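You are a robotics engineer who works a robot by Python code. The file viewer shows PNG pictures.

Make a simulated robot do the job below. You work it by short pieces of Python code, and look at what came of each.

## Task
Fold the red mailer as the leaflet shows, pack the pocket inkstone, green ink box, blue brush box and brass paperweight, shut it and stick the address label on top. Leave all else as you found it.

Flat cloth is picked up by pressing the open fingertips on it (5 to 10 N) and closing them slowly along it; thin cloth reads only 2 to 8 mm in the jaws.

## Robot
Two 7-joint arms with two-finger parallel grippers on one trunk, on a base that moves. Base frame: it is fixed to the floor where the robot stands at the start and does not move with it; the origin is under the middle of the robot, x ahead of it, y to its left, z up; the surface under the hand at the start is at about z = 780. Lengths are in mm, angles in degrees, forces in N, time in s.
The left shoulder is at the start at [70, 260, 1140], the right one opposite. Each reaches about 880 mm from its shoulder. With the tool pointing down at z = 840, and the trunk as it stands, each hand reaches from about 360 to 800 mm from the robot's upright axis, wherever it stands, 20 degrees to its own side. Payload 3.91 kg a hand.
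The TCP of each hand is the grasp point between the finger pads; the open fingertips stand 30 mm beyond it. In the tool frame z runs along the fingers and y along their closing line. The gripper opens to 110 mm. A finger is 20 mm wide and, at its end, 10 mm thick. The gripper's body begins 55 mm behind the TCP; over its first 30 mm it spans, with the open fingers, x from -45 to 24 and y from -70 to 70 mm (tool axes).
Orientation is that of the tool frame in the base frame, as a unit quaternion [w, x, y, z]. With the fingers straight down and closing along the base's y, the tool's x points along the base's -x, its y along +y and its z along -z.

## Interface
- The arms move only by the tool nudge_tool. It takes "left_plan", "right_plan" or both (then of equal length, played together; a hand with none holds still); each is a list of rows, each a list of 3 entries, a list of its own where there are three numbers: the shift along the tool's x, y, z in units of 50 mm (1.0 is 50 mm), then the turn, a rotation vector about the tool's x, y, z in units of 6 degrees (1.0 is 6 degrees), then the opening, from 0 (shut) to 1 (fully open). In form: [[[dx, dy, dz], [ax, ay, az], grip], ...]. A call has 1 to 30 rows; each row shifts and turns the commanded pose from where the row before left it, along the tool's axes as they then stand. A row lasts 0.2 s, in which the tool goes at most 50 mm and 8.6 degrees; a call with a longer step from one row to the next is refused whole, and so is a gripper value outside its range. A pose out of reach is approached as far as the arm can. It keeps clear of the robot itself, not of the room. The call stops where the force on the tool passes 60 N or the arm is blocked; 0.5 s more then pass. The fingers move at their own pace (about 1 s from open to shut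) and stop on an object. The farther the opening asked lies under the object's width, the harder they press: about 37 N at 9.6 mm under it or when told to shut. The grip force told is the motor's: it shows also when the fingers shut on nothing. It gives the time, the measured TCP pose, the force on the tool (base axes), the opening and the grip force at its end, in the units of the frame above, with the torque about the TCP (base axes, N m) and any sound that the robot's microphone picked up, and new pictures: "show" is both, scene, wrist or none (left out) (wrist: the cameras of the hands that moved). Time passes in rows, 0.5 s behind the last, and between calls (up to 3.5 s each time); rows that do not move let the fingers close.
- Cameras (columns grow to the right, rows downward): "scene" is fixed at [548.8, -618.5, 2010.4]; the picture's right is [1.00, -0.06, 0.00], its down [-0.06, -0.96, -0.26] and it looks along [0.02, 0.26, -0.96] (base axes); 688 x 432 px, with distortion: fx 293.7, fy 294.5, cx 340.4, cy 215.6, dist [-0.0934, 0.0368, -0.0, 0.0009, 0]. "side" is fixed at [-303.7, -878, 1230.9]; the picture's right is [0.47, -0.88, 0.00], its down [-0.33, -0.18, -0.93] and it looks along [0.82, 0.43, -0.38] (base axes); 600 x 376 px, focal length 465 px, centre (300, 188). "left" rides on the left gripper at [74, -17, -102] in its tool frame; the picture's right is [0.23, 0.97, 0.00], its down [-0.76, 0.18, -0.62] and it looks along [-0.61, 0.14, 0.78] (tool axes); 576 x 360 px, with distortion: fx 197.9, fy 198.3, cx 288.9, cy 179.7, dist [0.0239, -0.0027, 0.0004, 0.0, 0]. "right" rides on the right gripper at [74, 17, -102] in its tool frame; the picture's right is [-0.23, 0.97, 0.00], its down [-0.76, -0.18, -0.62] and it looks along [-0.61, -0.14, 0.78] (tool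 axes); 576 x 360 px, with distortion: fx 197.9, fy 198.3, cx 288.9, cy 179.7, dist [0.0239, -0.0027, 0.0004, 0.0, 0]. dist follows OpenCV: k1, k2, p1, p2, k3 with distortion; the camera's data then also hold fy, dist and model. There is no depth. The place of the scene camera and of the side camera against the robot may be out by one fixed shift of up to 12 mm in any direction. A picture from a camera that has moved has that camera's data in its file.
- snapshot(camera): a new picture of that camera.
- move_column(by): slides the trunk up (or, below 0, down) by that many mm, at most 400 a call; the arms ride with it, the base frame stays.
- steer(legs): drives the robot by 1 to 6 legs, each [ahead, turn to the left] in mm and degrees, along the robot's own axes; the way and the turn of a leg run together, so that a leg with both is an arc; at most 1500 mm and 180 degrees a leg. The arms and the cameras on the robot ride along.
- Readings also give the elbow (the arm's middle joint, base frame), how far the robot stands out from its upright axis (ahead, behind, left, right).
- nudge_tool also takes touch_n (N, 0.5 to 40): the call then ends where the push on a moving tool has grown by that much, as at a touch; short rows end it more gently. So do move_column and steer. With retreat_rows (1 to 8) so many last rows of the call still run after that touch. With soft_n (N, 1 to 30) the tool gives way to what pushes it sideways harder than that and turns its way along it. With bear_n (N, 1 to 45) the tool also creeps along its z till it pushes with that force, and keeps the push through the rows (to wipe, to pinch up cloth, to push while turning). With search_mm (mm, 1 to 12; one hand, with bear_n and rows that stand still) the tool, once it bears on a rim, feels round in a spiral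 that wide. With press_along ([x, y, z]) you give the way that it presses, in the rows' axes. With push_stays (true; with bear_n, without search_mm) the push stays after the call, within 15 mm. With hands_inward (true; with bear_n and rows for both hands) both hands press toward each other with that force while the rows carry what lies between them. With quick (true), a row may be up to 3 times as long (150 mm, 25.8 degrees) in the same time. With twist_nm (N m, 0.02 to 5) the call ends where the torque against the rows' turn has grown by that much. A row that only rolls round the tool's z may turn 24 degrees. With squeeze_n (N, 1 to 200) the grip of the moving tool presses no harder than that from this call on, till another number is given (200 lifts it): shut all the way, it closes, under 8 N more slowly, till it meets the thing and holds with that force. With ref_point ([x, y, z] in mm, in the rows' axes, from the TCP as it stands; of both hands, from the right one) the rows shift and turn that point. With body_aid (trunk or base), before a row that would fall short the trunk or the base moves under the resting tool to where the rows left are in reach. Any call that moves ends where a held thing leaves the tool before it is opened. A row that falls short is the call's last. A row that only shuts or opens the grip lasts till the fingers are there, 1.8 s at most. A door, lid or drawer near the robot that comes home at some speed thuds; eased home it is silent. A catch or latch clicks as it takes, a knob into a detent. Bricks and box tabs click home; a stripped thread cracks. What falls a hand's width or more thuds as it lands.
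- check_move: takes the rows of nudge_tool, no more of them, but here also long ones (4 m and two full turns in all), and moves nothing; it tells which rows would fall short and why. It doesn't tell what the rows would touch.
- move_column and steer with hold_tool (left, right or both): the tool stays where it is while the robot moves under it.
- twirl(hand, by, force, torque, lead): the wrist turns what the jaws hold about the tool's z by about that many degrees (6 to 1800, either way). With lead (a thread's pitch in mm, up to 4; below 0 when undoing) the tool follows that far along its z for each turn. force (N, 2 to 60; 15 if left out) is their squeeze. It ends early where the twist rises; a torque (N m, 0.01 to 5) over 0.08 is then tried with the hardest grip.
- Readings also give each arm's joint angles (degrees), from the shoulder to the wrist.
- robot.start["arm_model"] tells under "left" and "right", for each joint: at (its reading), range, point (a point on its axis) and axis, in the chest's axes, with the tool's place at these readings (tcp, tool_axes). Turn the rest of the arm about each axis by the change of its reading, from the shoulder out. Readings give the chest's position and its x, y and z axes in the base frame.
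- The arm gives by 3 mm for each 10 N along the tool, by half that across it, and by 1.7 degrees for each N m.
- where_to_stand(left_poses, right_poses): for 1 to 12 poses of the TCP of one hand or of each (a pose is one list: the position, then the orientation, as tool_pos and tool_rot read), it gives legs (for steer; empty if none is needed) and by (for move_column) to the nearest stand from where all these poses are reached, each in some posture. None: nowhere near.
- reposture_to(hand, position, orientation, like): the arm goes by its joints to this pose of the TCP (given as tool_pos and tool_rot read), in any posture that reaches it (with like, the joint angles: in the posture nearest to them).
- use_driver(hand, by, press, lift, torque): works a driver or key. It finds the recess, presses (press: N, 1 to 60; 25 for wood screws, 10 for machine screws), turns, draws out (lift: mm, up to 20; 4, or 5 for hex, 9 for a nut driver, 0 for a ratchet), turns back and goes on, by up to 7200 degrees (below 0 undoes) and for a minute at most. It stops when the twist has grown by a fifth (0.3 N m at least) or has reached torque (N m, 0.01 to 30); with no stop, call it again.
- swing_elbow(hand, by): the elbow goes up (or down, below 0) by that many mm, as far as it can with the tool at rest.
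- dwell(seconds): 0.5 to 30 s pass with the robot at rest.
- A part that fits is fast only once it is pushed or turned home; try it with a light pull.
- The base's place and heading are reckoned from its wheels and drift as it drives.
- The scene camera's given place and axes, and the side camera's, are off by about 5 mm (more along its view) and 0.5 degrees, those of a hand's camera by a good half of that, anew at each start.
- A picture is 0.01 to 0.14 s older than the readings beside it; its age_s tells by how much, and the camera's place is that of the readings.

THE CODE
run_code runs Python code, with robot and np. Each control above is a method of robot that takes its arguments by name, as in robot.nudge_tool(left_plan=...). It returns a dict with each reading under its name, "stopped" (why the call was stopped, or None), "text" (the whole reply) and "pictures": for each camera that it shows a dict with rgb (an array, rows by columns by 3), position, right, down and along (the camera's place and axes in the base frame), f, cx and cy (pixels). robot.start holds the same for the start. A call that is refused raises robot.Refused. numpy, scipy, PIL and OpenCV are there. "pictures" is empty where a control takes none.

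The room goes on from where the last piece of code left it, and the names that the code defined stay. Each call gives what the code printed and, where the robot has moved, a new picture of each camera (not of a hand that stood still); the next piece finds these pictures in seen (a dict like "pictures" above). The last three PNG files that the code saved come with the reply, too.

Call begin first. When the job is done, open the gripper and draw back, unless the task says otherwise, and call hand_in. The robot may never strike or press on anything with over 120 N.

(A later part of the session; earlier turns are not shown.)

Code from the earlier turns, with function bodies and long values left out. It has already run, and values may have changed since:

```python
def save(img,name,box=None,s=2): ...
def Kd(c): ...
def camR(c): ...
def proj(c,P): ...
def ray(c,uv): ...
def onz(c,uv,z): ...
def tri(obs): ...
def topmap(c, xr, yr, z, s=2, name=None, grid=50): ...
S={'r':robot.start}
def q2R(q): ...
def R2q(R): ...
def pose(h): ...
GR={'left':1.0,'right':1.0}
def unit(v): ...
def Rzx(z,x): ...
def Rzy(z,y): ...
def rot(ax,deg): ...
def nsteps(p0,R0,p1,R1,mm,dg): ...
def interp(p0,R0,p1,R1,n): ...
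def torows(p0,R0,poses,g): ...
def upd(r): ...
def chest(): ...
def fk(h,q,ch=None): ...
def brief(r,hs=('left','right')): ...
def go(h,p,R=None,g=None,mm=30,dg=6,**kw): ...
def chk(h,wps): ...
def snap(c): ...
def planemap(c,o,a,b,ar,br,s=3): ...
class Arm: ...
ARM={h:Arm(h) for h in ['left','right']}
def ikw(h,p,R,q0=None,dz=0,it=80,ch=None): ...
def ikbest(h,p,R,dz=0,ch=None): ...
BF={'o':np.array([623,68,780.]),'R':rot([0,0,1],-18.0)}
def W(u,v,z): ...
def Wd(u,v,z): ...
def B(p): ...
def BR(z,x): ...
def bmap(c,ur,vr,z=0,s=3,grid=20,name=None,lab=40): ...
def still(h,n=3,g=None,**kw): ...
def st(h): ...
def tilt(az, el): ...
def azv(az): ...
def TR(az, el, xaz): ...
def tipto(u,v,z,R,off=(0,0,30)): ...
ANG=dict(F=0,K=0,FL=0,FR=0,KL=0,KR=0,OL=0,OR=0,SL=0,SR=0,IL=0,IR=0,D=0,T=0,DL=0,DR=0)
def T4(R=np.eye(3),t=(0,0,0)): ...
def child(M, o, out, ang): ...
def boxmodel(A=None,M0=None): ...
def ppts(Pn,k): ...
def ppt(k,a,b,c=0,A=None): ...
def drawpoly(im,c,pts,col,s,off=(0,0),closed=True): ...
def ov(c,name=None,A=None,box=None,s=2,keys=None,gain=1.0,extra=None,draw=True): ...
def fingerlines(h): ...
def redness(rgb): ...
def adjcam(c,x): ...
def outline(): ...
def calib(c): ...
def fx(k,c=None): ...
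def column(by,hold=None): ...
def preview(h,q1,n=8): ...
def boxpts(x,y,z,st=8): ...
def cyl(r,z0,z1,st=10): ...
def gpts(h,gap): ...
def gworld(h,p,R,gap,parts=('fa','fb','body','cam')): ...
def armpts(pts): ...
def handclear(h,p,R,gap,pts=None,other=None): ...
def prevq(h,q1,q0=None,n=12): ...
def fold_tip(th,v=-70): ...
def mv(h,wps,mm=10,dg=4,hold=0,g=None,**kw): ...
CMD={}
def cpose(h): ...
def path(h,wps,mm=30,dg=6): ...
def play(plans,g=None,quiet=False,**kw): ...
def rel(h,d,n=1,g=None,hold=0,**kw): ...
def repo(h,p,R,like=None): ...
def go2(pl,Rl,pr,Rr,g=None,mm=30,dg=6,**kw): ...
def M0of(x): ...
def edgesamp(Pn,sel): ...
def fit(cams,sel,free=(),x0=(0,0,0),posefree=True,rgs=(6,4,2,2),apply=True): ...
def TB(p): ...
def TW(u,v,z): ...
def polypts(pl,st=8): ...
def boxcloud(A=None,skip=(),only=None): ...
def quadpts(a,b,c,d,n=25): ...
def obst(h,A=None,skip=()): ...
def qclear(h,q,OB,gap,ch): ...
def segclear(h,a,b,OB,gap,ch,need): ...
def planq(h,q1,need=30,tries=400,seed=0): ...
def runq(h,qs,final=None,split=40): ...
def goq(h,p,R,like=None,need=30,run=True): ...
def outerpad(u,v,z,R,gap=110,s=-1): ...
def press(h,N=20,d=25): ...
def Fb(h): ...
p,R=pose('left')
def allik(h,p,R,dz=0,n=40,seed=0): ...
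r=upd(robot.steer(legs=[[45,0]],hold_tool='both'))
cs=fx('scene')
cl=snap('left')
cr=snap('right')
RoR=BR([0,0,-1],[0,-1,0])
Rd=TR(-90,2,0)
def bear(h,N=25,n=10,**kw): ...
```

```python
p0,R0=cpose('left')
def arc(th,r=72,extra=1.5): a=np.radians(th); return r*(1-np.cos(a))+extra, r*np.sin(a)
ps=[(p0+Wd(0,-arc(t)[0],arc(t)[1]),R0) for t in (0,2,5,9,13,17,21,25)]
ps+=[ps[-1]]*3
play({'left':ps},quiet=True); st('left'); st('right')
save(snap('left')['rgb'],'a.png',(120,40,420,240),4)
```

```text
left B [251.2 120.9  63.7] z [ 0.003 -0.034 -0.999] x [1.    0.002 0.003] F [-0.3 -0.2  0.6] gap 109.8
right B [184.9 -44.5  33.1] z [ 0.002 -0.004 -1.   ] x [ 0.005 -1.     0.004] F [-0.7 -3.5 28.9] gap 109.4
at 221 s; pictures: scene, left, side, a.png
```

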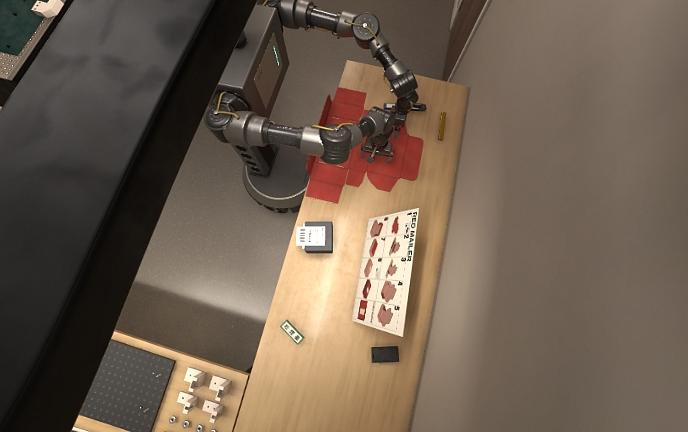

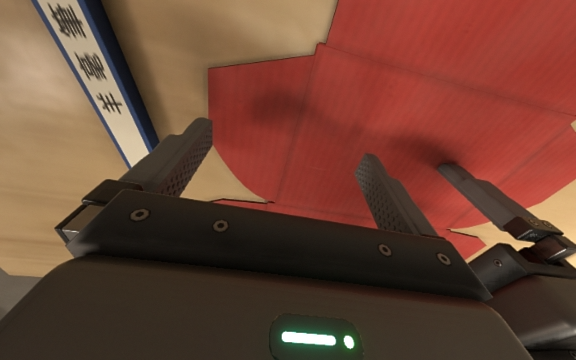

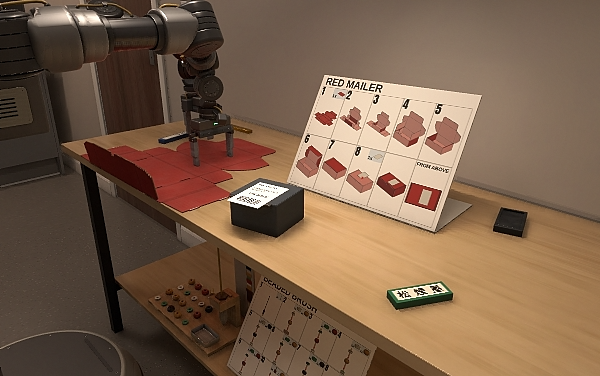

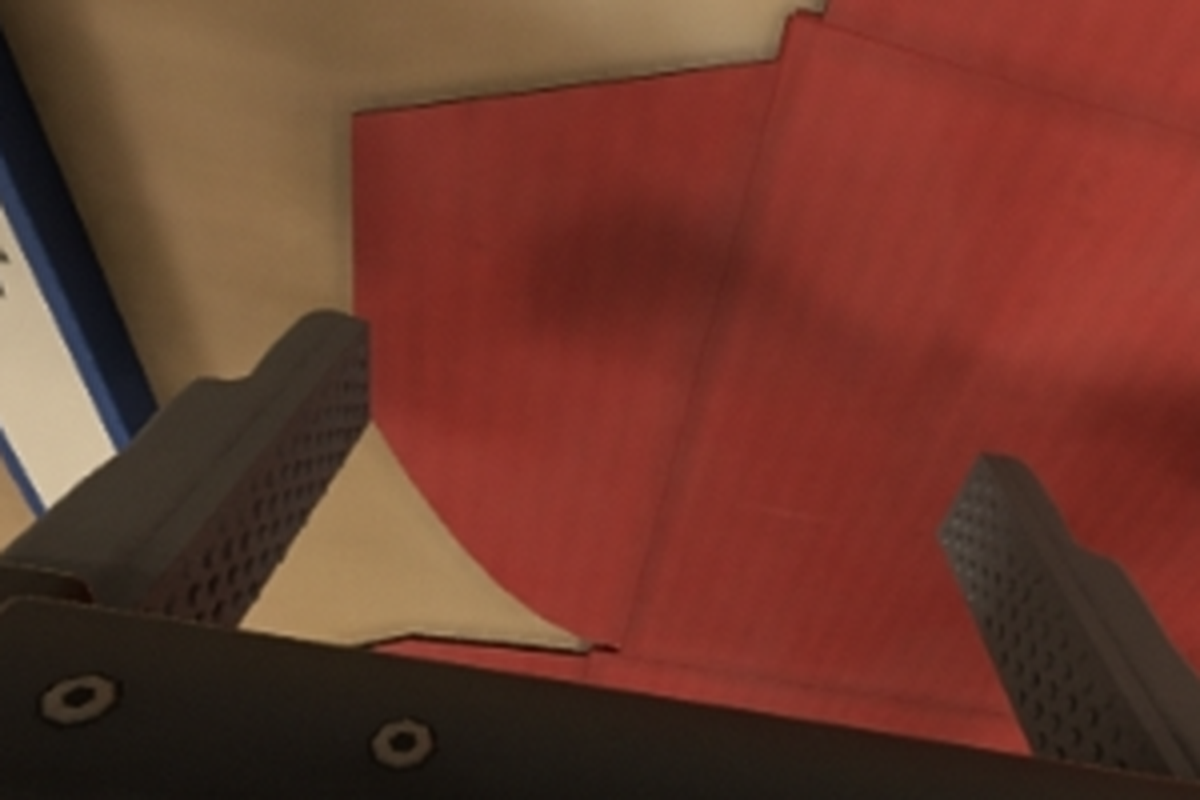

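```python
mv('left',[(outerpad(250,194,25,Rd),Rd),(outerpad(250,194,5,Rd),Rd)],mm=10,hold=2)
for i in range(8):
    rel('left',(0,0,-1),n=1,hold=3)
    if Fb('left')[2]>2.5: break
st('left')
ims=[]
for i in range(12):
    rel('left',(0,-1.3,0),n=1,hold=3); f=Fb('left'); 
    if f[1]-0.8*max(f[2],0)>7: break
st('left'); ims.append(snap('left')['rgb'][70:170,160:260])
for i in range(5):
    rel('left',(0,-0.3,1.5),n=1,hold=3); st('left'); ims.append(snap('left')['rgb'][70:170,160:260])
save(np.vstack([np.hstack(ims[:3]),np.hstack(ims[3:])]),'a.png',None,5)
```

```text
l tip [251.1 140.2   7.8] err [0.9 1.3 0.9] 0.5 F [ 0.4 -0.4  0. ] Fo [-0.  -3.4 29.9] gap 109.8 
left B [250.7 140.2  31.2] z [ 0.004 -0.03  -1.   ] x [1.    0.002 0.004] F [-0.9 -0.3  4.3] gap 109.8
left B [249.9 130.6  31.4] z [ 0.006 -0.023 -1.   ] x [1.    0.006 0.005] F [-0.9  9.3  2.4] gap 110.0
left B [250.  130.6  31.8] z [ 0.006 -0.029 -1.   ] x [1.    0.004 0.006] F [-2.   9.4 -0.1] gap 110.0
left B [250.8 130.6  34.6] z [ 0.004 -0.028 -1.   ] x [1.    0.006 0.004] F [-1.  11.9 -0.1] gap 110.0
left B [251.3 131.2  34.6] z [ 0.004 -0.028 -1.   ] x [1.    0.006 0.004] F [-1.5 11.4 -0.4] gap 110.0
left B [250.8 130.4  36.2] z [ 0.004 -0.028 -1.   ] x [1.    0.006 0.004] F [-0.9 11.2 -0.4] gap 110.0
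left B [251.4 130.3  37.8] z [ 0.006 -0.025 -1.   ] x [1.    0.006 0.006] F [-0.2 11.   1.4] gap 110.0
at 243 s; pictures: scene, left, side, a.png
```

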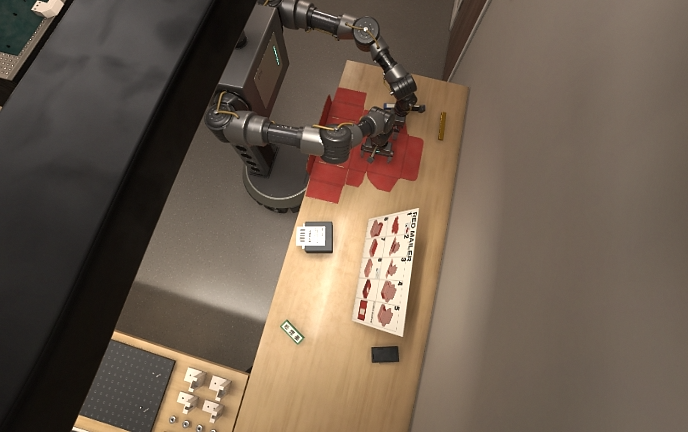

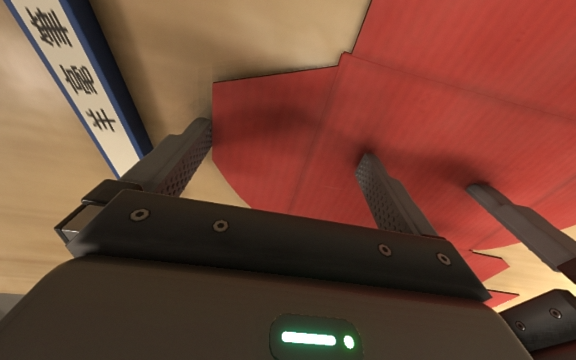

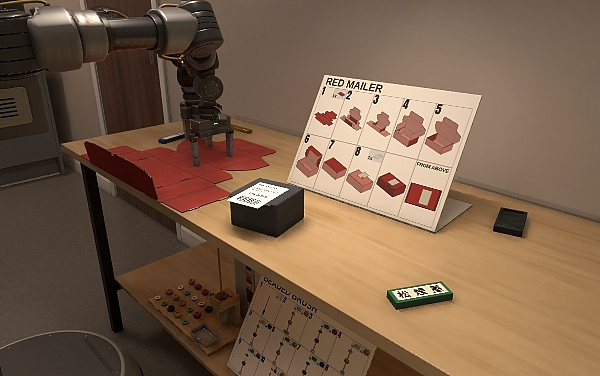

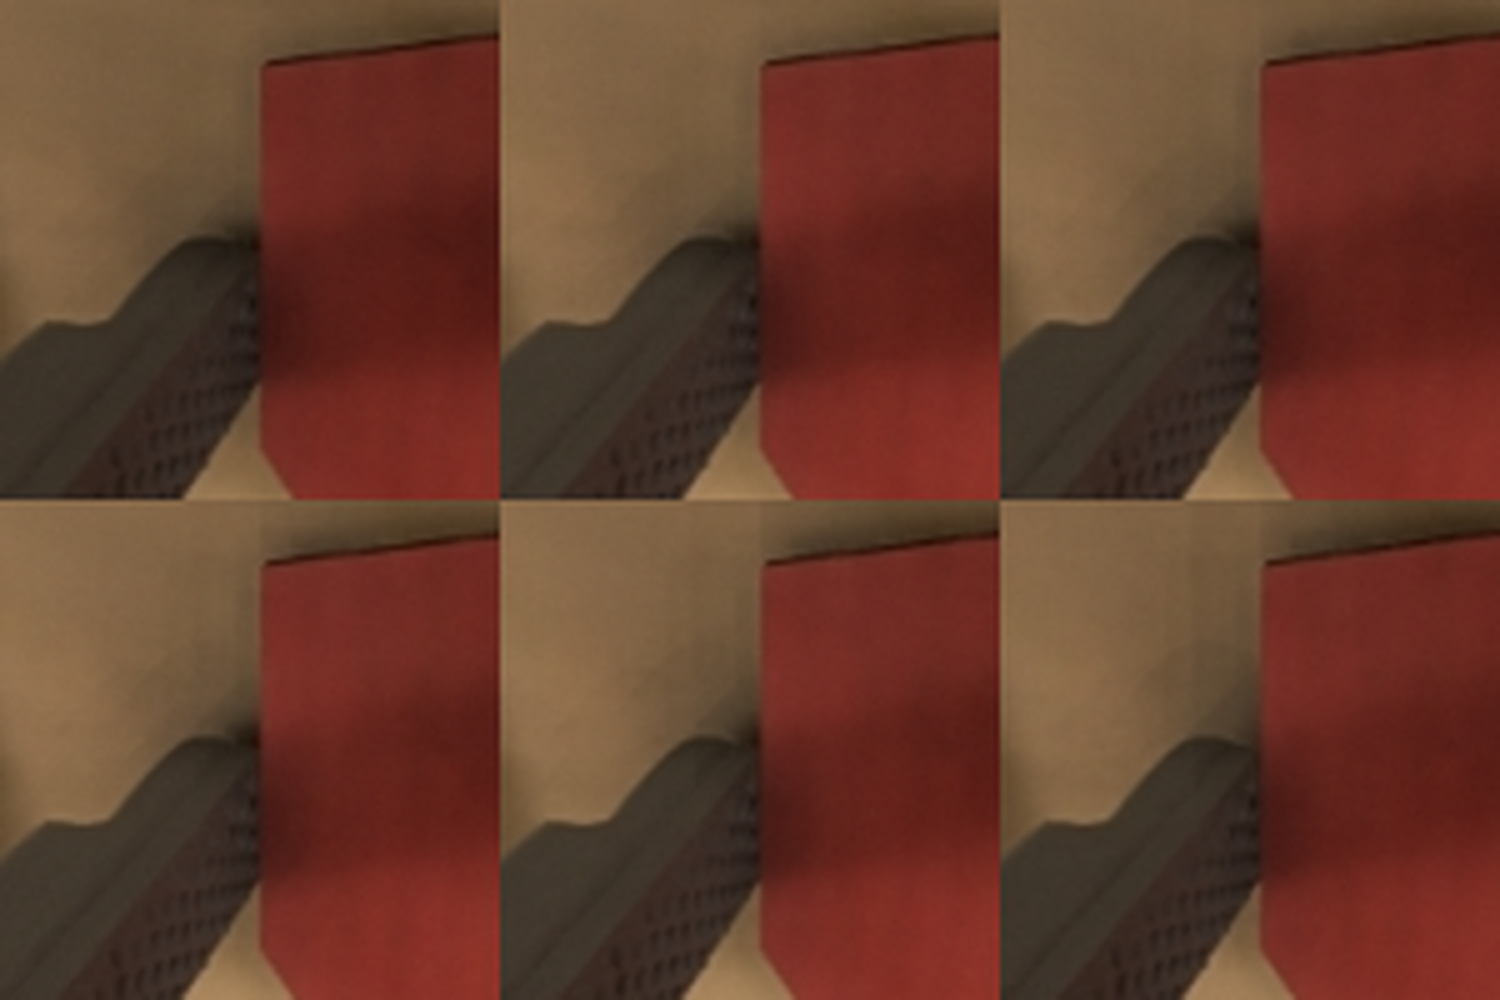

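```python
def arclift(h,s,r,th0,th1,step=4,Ft=9,k=0.15,verbose=True):
    # pad contact rides on an arc about a crease along u; s=+1 for a flap on the +v side
    th=th0
    while th<th1-1e-6:
        t2=min(th1,th+step); a,b=np.radians(th),np.radians(t2)
        f=Fb(h); fr=f[1]*s*np.cos(a)+f[2]*np.sin(a)
        dr=float(np.clip((fr-Ft)*k,-1.2,1.2))
        dv=(r+dr)*np.cos(b)-r*np.cos(a); dz=(r+dr)*np.sin(b)-r*np.sin(a)
        rr=rel(h,(0,s*dv,dz),n=2,hold=2); th=t2; f=Fb(h)
        fr=f[1]*s*np.cos(b)+f[2]*np.sin(b); ft=-f[1]*s*np.sin(b)+f[2]*np.cos(b)
        if verbose: print(th,np.round(B(pose(h)[0]),1),'Fr',round(fr,1),'Ft',round(ft,1))
        if np.linalg.norm(f)<1.2 or rr['stopped']: print('lost'); return th
    return th
arclift('left',1,72,5,33,4,10)
ov(snap('left'),'a.png',{'DL':33});
```

```text
9 [250.1 129.5  42.1] Fr 11.5 Ft -0.5
13 [249.4 128.9  49.3] Fr 11.2 Ft -2.0
17 [249.6 127.2  53.2] Fr 9.4 Ft -1.7
21 [250.9 125.9  59. ] Fr 10.7 Ft -2.0
25 [250.1 122.3  65. ] Fr 9.8 Ft -2.3
29 [250.9 121.6  68.2] Fr 10.7 Ft -2.3
33 [251.1 118.2  72.3] Fr 9.9 Ft -2.1
at 249 s; pictures: scene, left, side, a.png
```

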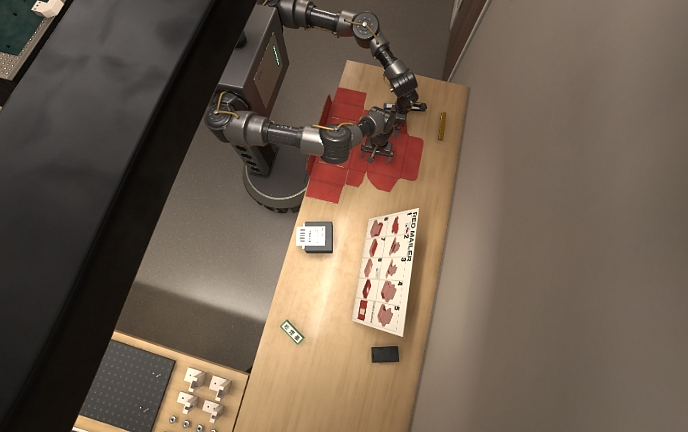

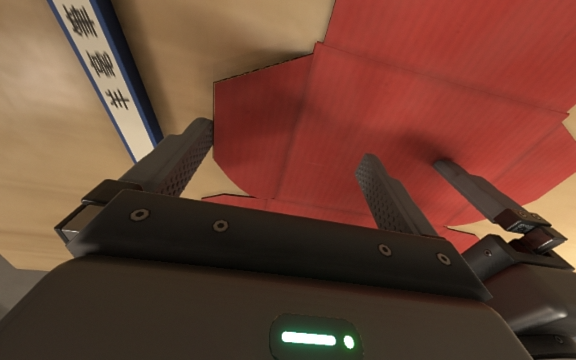

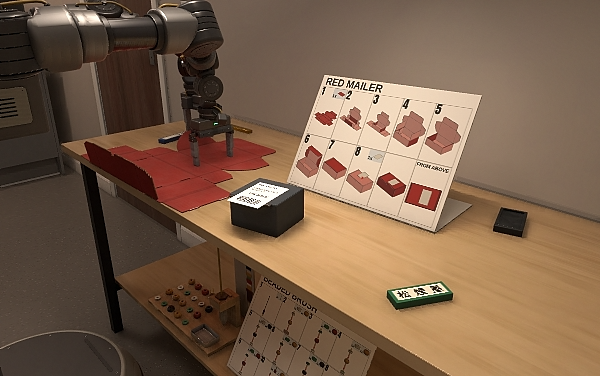

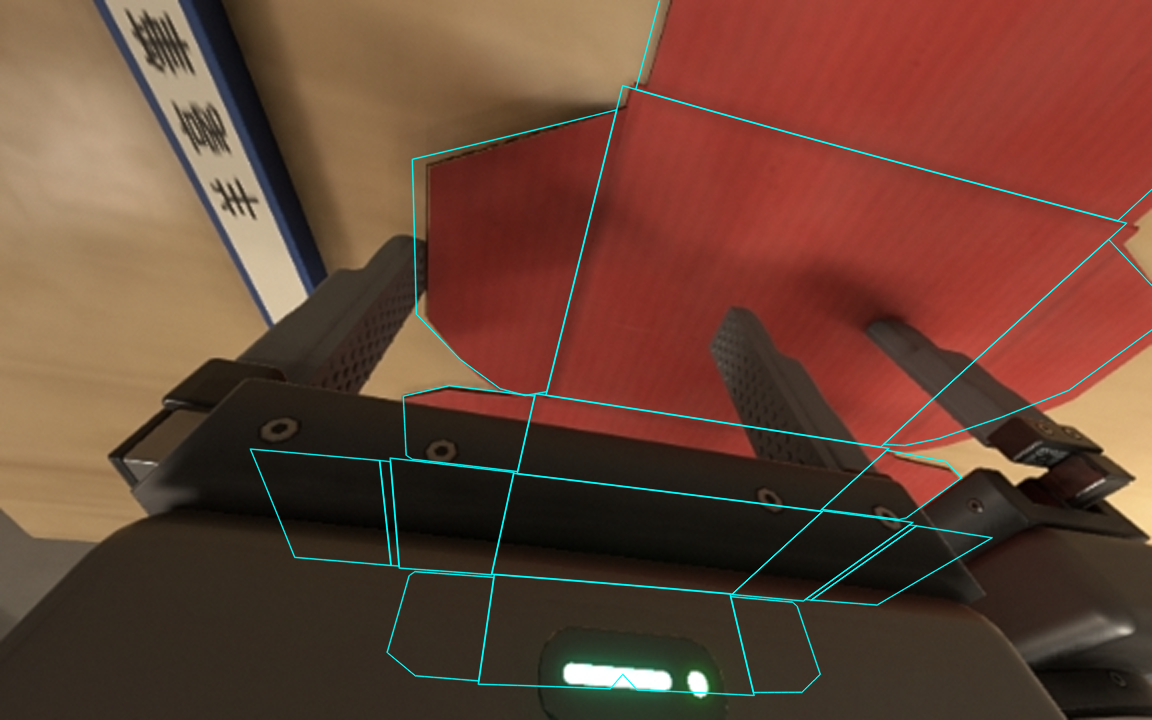

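```python
arclift('left',1,72,33,48,5,6)
print('clear',handclear('left',*pose('left'),110))
rel('left',(0,-5,0),n=3,hold=3); st('left')
save(snap('left')['rgb'],'a.png',(120,40,420,240),4)
```

```text
38 [250.8 114.6  76.8] Fr 9.8 Ft -1.0
43 [250.1 111.7  82.9] Fr 7.2 Ft -1.8
48 [251.8 105.8  88.9] Fr 5.2 Ft -1.0
clear 46.89758800033258
left B [250.9 100.8  90.5] z [ 0.011 -0.021 -1.   ] x [ 1.    -0.     0.011] F [2.1 7.4 6.6] gap 110.0
at 253 s; pictures: scene, left, side, a.png
```

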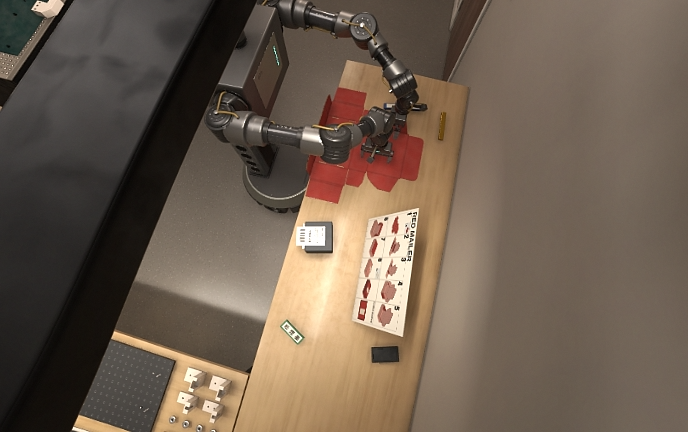

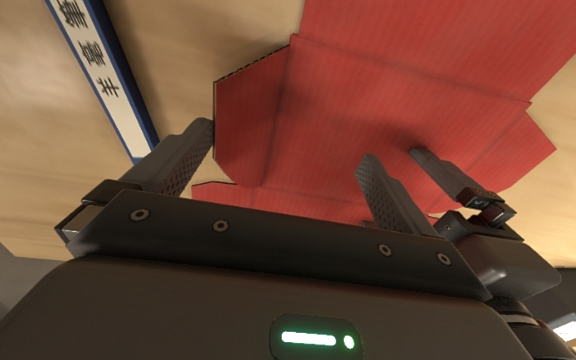

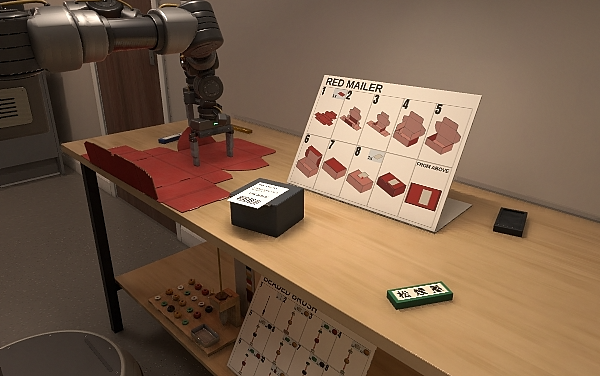

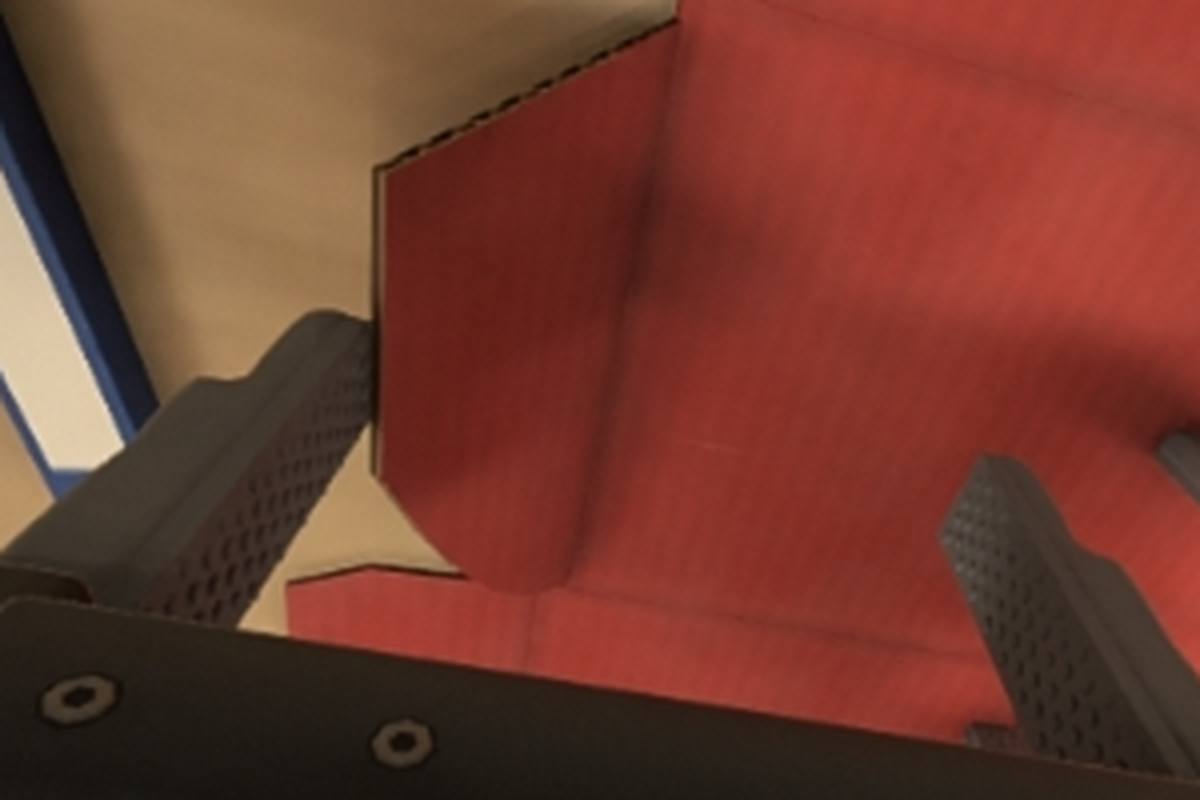

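```python
for gp in (100,90,80,68):
    still('left',3,gp/110); st('left')
c1=snap('left')
rel('left',(0,55,0),n=6); rel('left',(0,0,25),n=2,hold=2); st('left')
cl=snap('left'); ANG['DL']=40
cs=fx('scene'); fit([cs],['IL','IR','T','DR','KL','KR'])
fit([cl],{'DL':[2,3,4,5]},free=('DL',),posefree=False,rgs=(15,8,4))
ov(c1,'a.png',{'DL':75}); ov(cl,'b.png');
```

```text
left B [250.9 101.2  91.9] z [ 0.012 -0.012 -1.   ] x [ 1.    -0.     0.012] F [ 1.2  8.5 10.8] gap 101.1
left B [250.8 103.1  93.1] z [ 0.007 -0.005 -1.   ] x [1.    0.002 0.007] F [ 1.8  9.8 14.1] gap 91.5
left B [250.2 103.4  95.3] z [ 0.007 -0.005 -1.   ] x [1.    0.004 0.007] F [ 1.9 10.7 19.5] gap 82.0
left B [249.6 103.1  98.4] z [ 0.007 -0.005 -1.   ] x [ 1.    -0.     0.007] F [ 1.2 10.3 24.8] gap 69.3
left B [251.6 151.3 111.6] z [ 0.009 -0.035 -0.999] x [ 1.    -0.004  0.009] F [-0.6 -0.5 -0.9] gap 67.9
fit [ 0.2  0.2 -0.1] {} n [92] of 97 med 0.11
fit [-0. -0. -0.] {'DL': 48.5} n [14] of 14 med 0.3
at 260 s; pictures: scene, left, side, a.png, b.png
```

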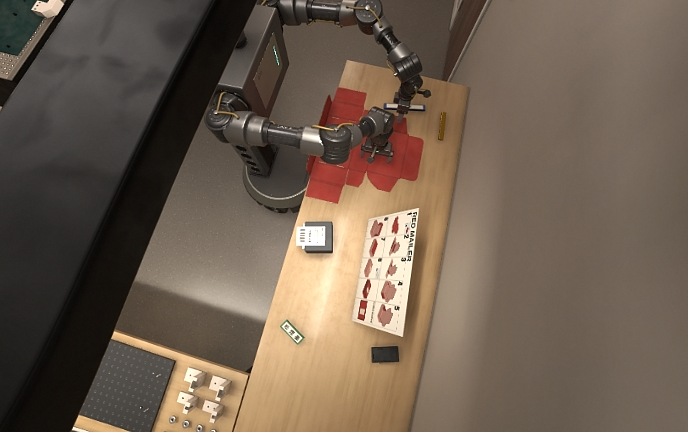

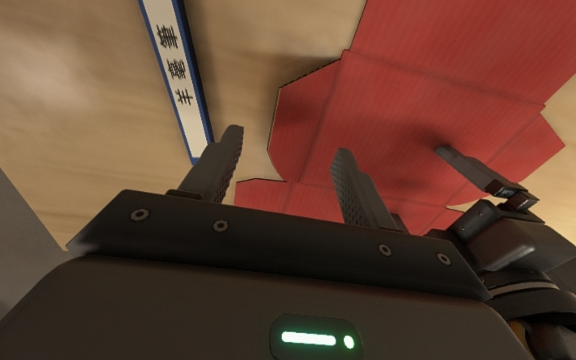

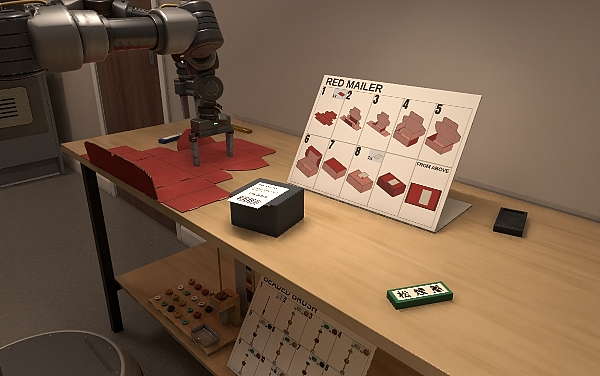

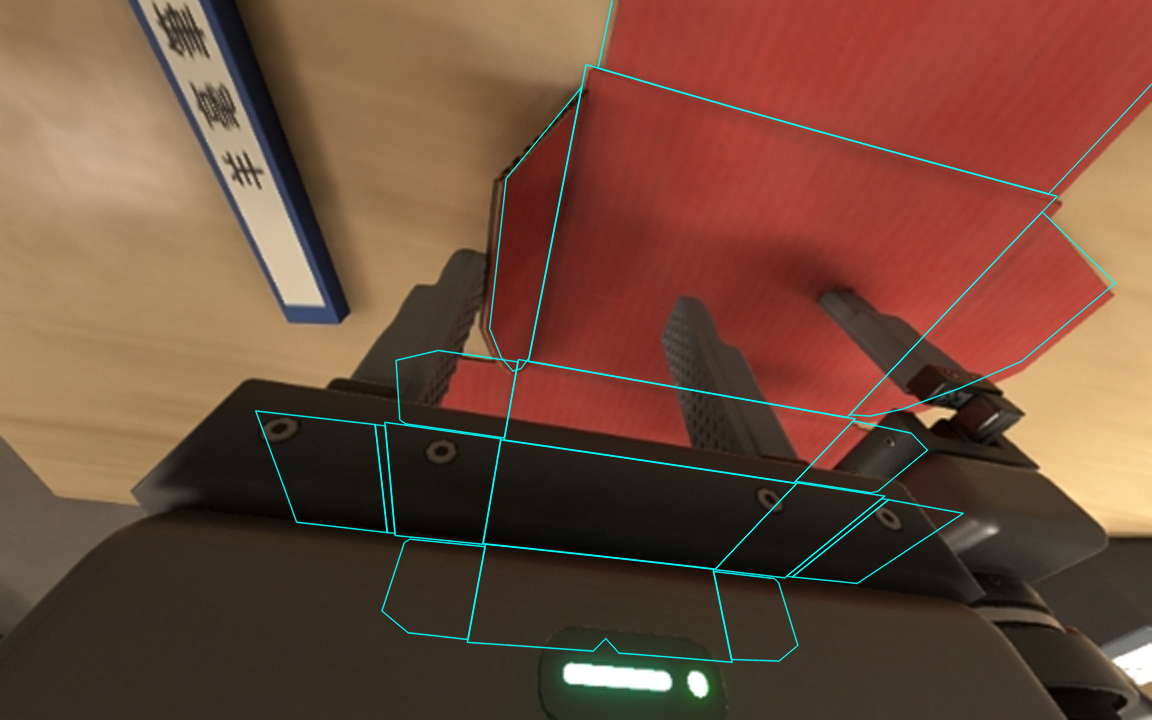

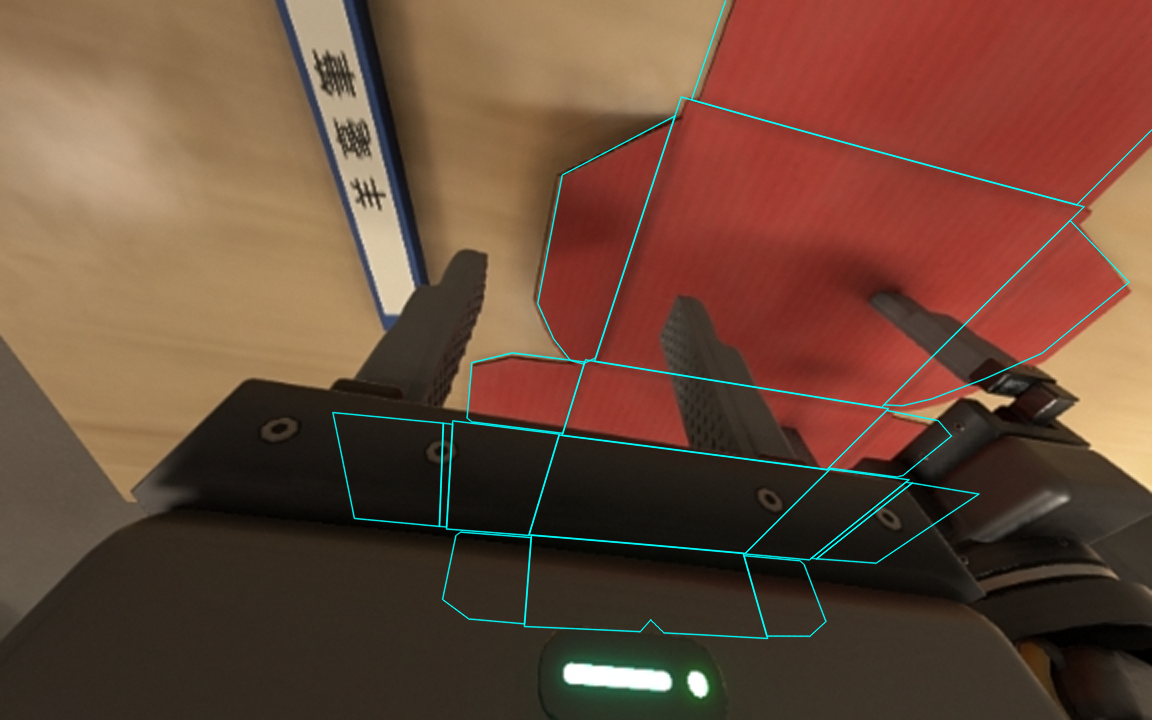

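```python
CMD.pop('right',None)
rel('right',(0,0,25),n=3); CMD.pop('right',None)
RoR=BR([0,0,-1],[0,-1,0]); RoL=BR([0,0,-1],[0,1,0])
mv('right',[(W(100,-55,60),RoR),(W(10,-55,60),RoR),(W(10,-55,37),RoR)],mm=20,g=0.85)
bear('right',25)
Rv=BR([0,0,-1],[1,0,0])
def lidpose(K,b=95,a=73,v=114,frac=1.0):
    Q=BF['R']@rot([0,-1,0],K)@BF['R'].T; c=W(80,0,1.8)
    return c+Q@(W(160+b,v,a)-c), BF['R']@rot([0,-1,0],K*frac)@BF['R'].T@Rv
q=S['r']['left_joint angles']
for K in (0,15,30,45,60,70,80):
    p,R=lidpose(K); q,e,m,pts=ikw('left',p,R,q); print(K,np.round(B(p)),np.round(q),round(e,1),round(m),round(handclear('left',p,R,2,pts)))
chk('left',[lidpose(K) for K in (0,15,30,45,60,70)]);
```

```text
SHORT []
r tip [ 10.1 -52.7   7.5] err [0.1 2.1 0.5] 0.5 F [ 0.6 -0.1 -0.2] Fo [-0.5  0.8 -0.2] gap 93.2 
right B [ 10.2 -51.8  32.6] z [ 0.001  0.004 -1.   ] x [-0.003 -1.    -0.004] F [-1.2 -2.7 23.5] gap 93.2
0 [255. 114.  73.] [  96.   -6. -127.   48.  -64.   29.  -31.] 0.0 17 146
15 [231. 114. 116.] [ 104.    5. -119.   80.  -61.    4.  -13.] 0.0 23 128
30 [196. 114. 151.] [ 110.    7. -120.  102.  -61.  -16.    5.] 0.0 23 87
45 [153. 114. 176.] [ 117.   -1. -126.  119.  -67.  -33.   30.] 0.0 17 64
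60 [106. 114. 189.] [ 121.  -23. -138.  133.  -84.  -42.   76.] 9.0 0 55
70 [ 73. 114. 191.] [ 113.  -23. -147.  143.  -84.  -28.  128.] 291.1 0 55
80 [ 40. 114. 187.] [ 106.  -23. -138.  144.  -84.    0.  141.] 413.4 0 57
left hand would fall short: row 5, 6 (row 5: the arm would meet the robot's body; short by 5.0 mm and 1.0 degrees; another posture of the arm reaches the last pose; with body_aid the robot looks for a place from which the rows are in reach)
at 266 s; pictures: scene, right, side
```

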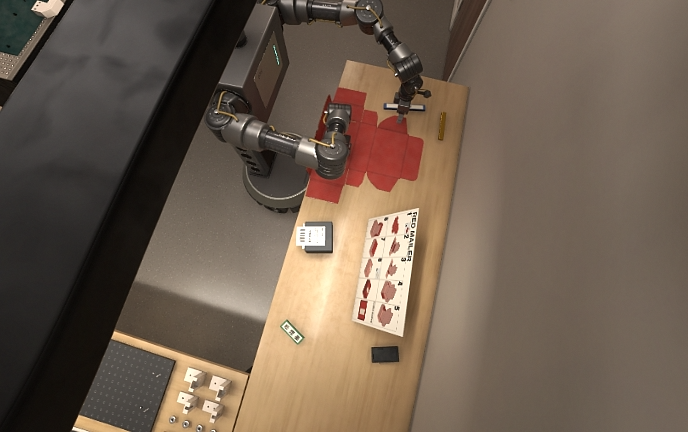

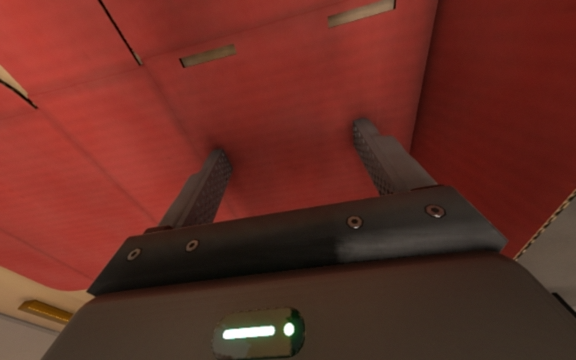

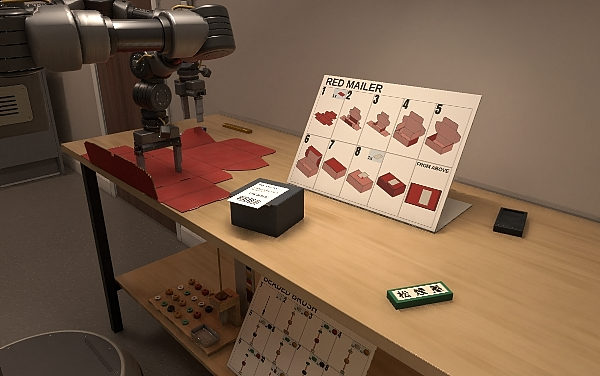

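```python
mv('left',[(W(255,143,100),Rv),(W(255,141,52),Rv)],mm=10,hold=2,touch_n=5)
ps=[];gs=[]
for th in range(46,91,4):
    gp=np.interp(th,[46,90],[62,22]); a=np.radians(th)
    ps.append((W(255,115.5+72*np.cos(a)-gp/2,72*np.sin(a)+1),Rv)); gs.append(gp/110)
for i in range(0,12,3):
    play({'left':[ps[i],ps[i+1],ps[i+2],ps[i+2],ps[i+2]]},g=[gs[i],gs[i+1],gs[i+2],gs[i+2],gs[i+2]],quiet=True); st('left')
    if np.linalg.norm(Fb('left'))>12: break
save(snap('left')['rgb'],'a.png',(120,40,420,240),4)
```

```text
l tip [257.8 142.7  21.5] err [ 2.7  1.9 -0.5] 0.4 F [ 0.1  0.3 -0.3] Fo [-0.8 -3.4 23.5] gap 67.9 
left B [257.1 131.4  59.7] z [ 0.005 -0.007 -1.   ] x [ 1.    -0.     0.005] F [-0.   0.1  0.2] gap 55.4
left B [256.3 123.4  66. ] z [ 0.009 -0.005 -1.   ] x [ 1.    -0.002  0.009] F [ 0.7  0.8 -0.6] gap 43.4
left B [256.  113.7  70.8] z [ 0.008  0.003 -1.   ] x [ 1.    -0.003  0.008] F [0.2 0.7 0. ] gap 33.7
left B [256.6 104.5  72.4] z [ 0.002  0.    -1.   ] x [ 1.    -0.002  0.002] F [-0.1  2.1 -1.2] gap 21.9
at 274 s; pictures: scene, left, side, a.png
```

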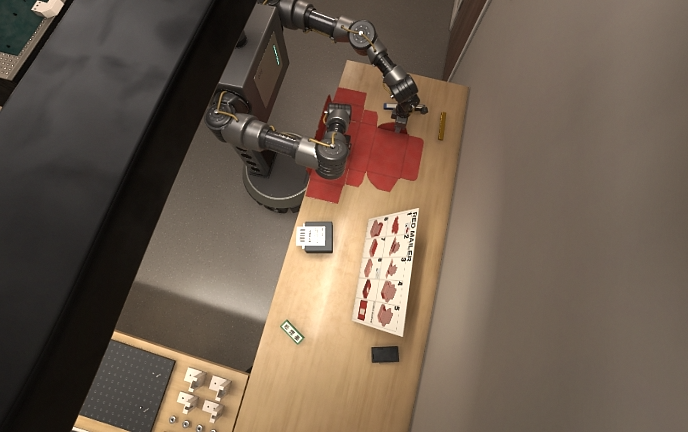

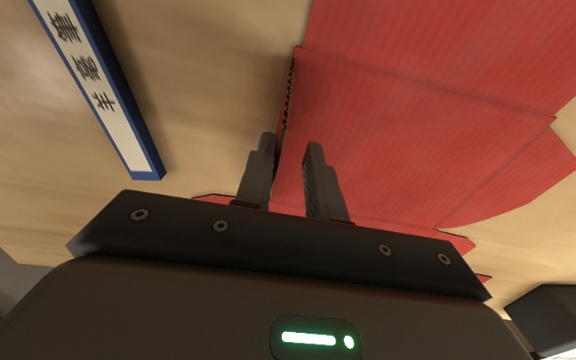

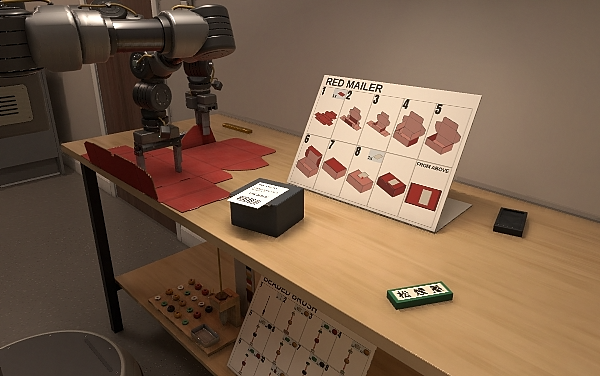

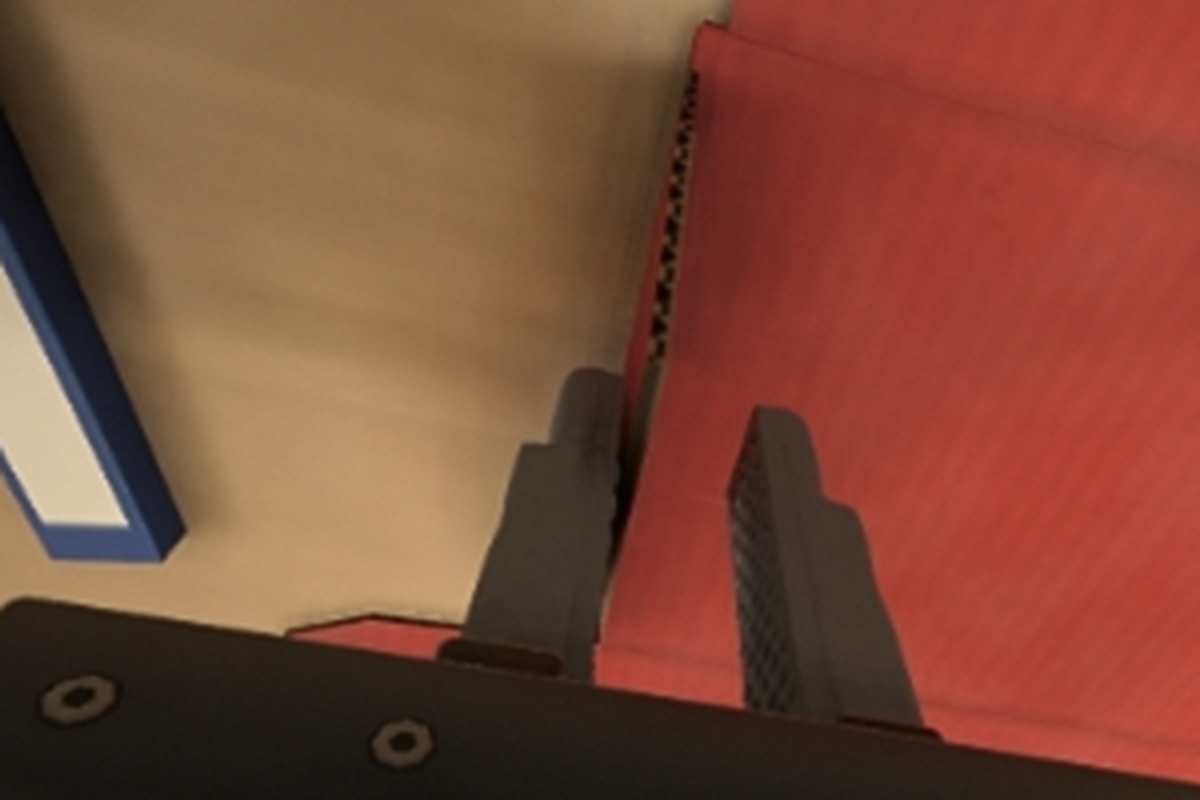

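```python
p,R=lidpose(0,v=114.5)
play({'left':[(p+Wd(0,-6,0),R),(p+Wd(0,-3,0),R),(p,R),(p,R)]},g=[14/110,9/110,6/110,6/110],quiet=True); st('left')
still('left',6,0.0,squeeze_n=12); st('left'); print(S['r']['left_gripper_force'])
for K in (6,14,24,34,44):
    mv('left',[lidpose(K,v=114.5)],mm=8,dg=2.5,hold=3)
    if np.linalg.norm(Fb('left'))>15: break
ov(fx('side'),'a.png',{'K':44,'DL':90},box=(60,40,330,240),s=5);
```

```text
left B [256.3 114.9  73.3] z [ 0.006 -0.001 -1.   ] x [ 1.    -0.005  0.006] F [-0.9  0.8 -0.5] gap 7.0
left B [256.5 114.9  73.4] z [ 0.001 -0.006 -1.   ] x [ 1.    -0.     0.001] F [ 0.1 -0.1  0. ] gap 2.7
12.1
l tip [252.2 113.7  60.5] err [ 2.3 -0.7 -0.6] 0.4 F [-1.1  0.3 -3.3] Fo [-0.5 -2.5 24.2] gap 2.7 
l tip [240.2 113.6  83.9] err [ 0.1 -0.7 -0.3] 0.7 F [ 0.4  1.3 -3.1] Fo [-0.8 -2.1 24.3] gap 2.7 
l tip [226.2 112.6 109.4] err [ 2.9 -1.7 -1.3] 0.7 F [-2.5  0.7 -5.6] Fo [-1.1 -2.8 24.2] gap 2.7 
l tip [203.  115.1 132.9] err [ 0.8  0.7 -1.1] 0.6 F [ 0.2  0.7 -4.2] Fo [-0.3 -2.9 24. ] gap 2.7 
l tip [178.6 114.5 153.8] err [1.2 0.3 0.6] 0.8 F [ 0.5 -0.6 -4. ] Fo [-1.7 -2.6 25. ] gap 2.7
at 286 s; pictures: scene, left, side, a.png
```

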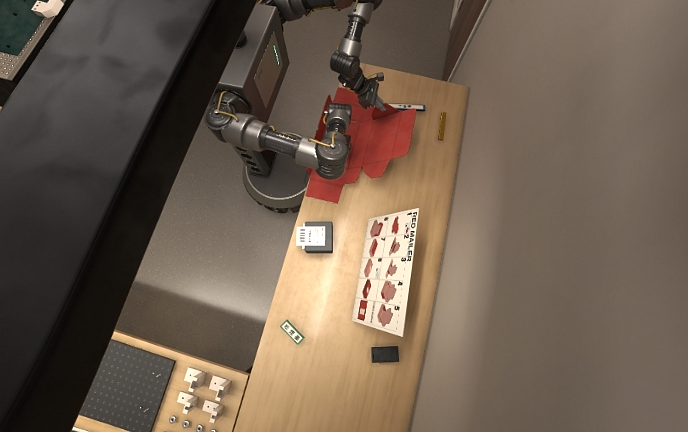

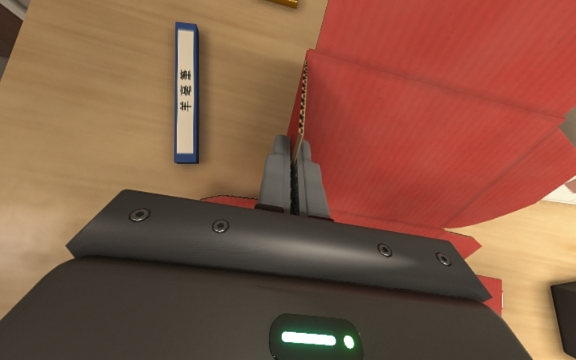

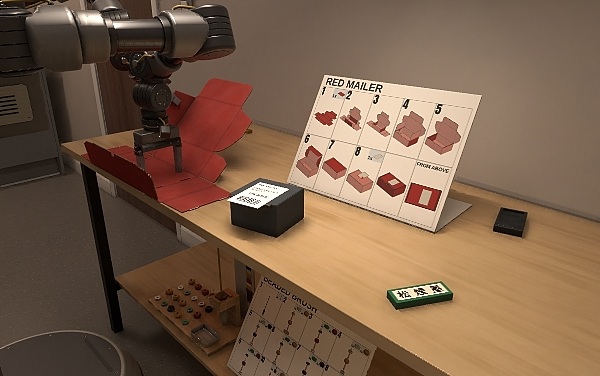

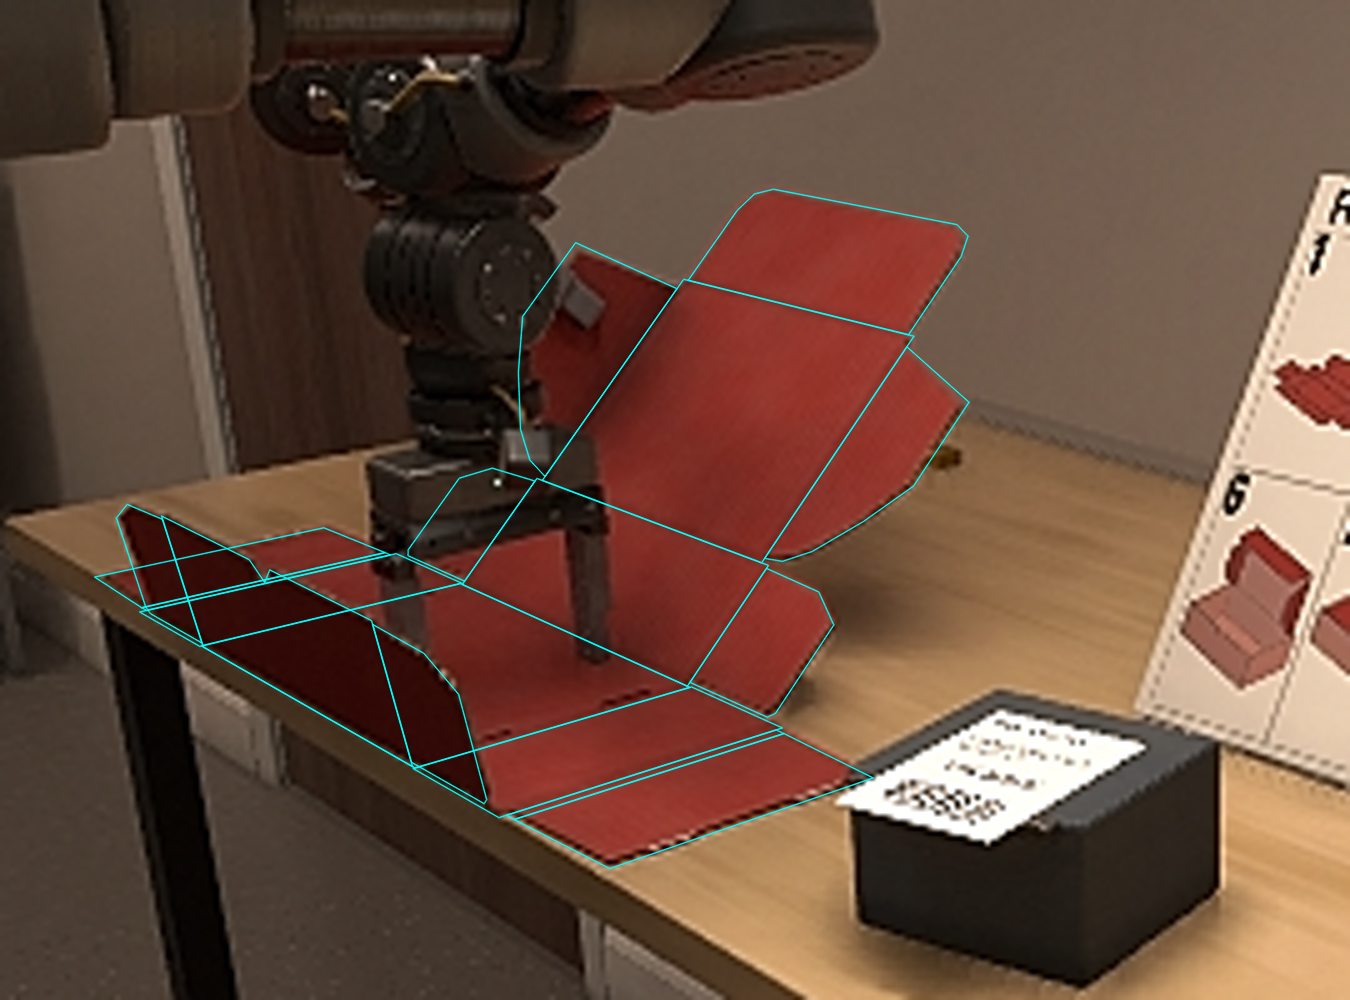

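```python
def lidpose2(K,Kt,b=96,a=58,v=114.5):
    Q=BF['R']@rot([0,-1,0],K)@BF['R'].T; c=W(80,0,1.8); R=BF['R']@rot([0,-1,0],Kt)@BF['R'].T@Rv
    return c+Q@(W(160+b,v,a)-c)-R@np.array([0,0,15.]),R
q=S['r']['left_joint angles']
for K in (44,55,65,75,85):
    p,R=lidpose2(K,42); q,e,m,pts=ikw('left',p,R,q); print(K,np.round(B(p)),np.round(q),round(e,1),round(m),round(handclear('left',p,R,2,pts)))
chk('left',[lidpose2(K,42) for K in (44,55,65,75,82)]);
```

```text
44 [158. 114. 176.] [ 117.    1. -125.  117.  -65.  -29.   25.] 0.0 19 69
55 [125. 114. 189.] [ 121.   -2. -126.  124.  -66.  -28.   34.] 0.0 18 60
65 [ 93. 114. 196.] [ 125.   -6. -126.  131.  -67.  -27.   44.] 0.0 13 55
75 [ 61. 114. 197.] [ 128.  -11. -126.  137.  -68.  -27.   54.] 0.0 7 55
85 [ 29. 114. 193.] [ 130.  -17. -125.  142.  -69.  -27.   65.] 0.0 2 56
every row is in reach
at 286 s; pictures: scene, side
```

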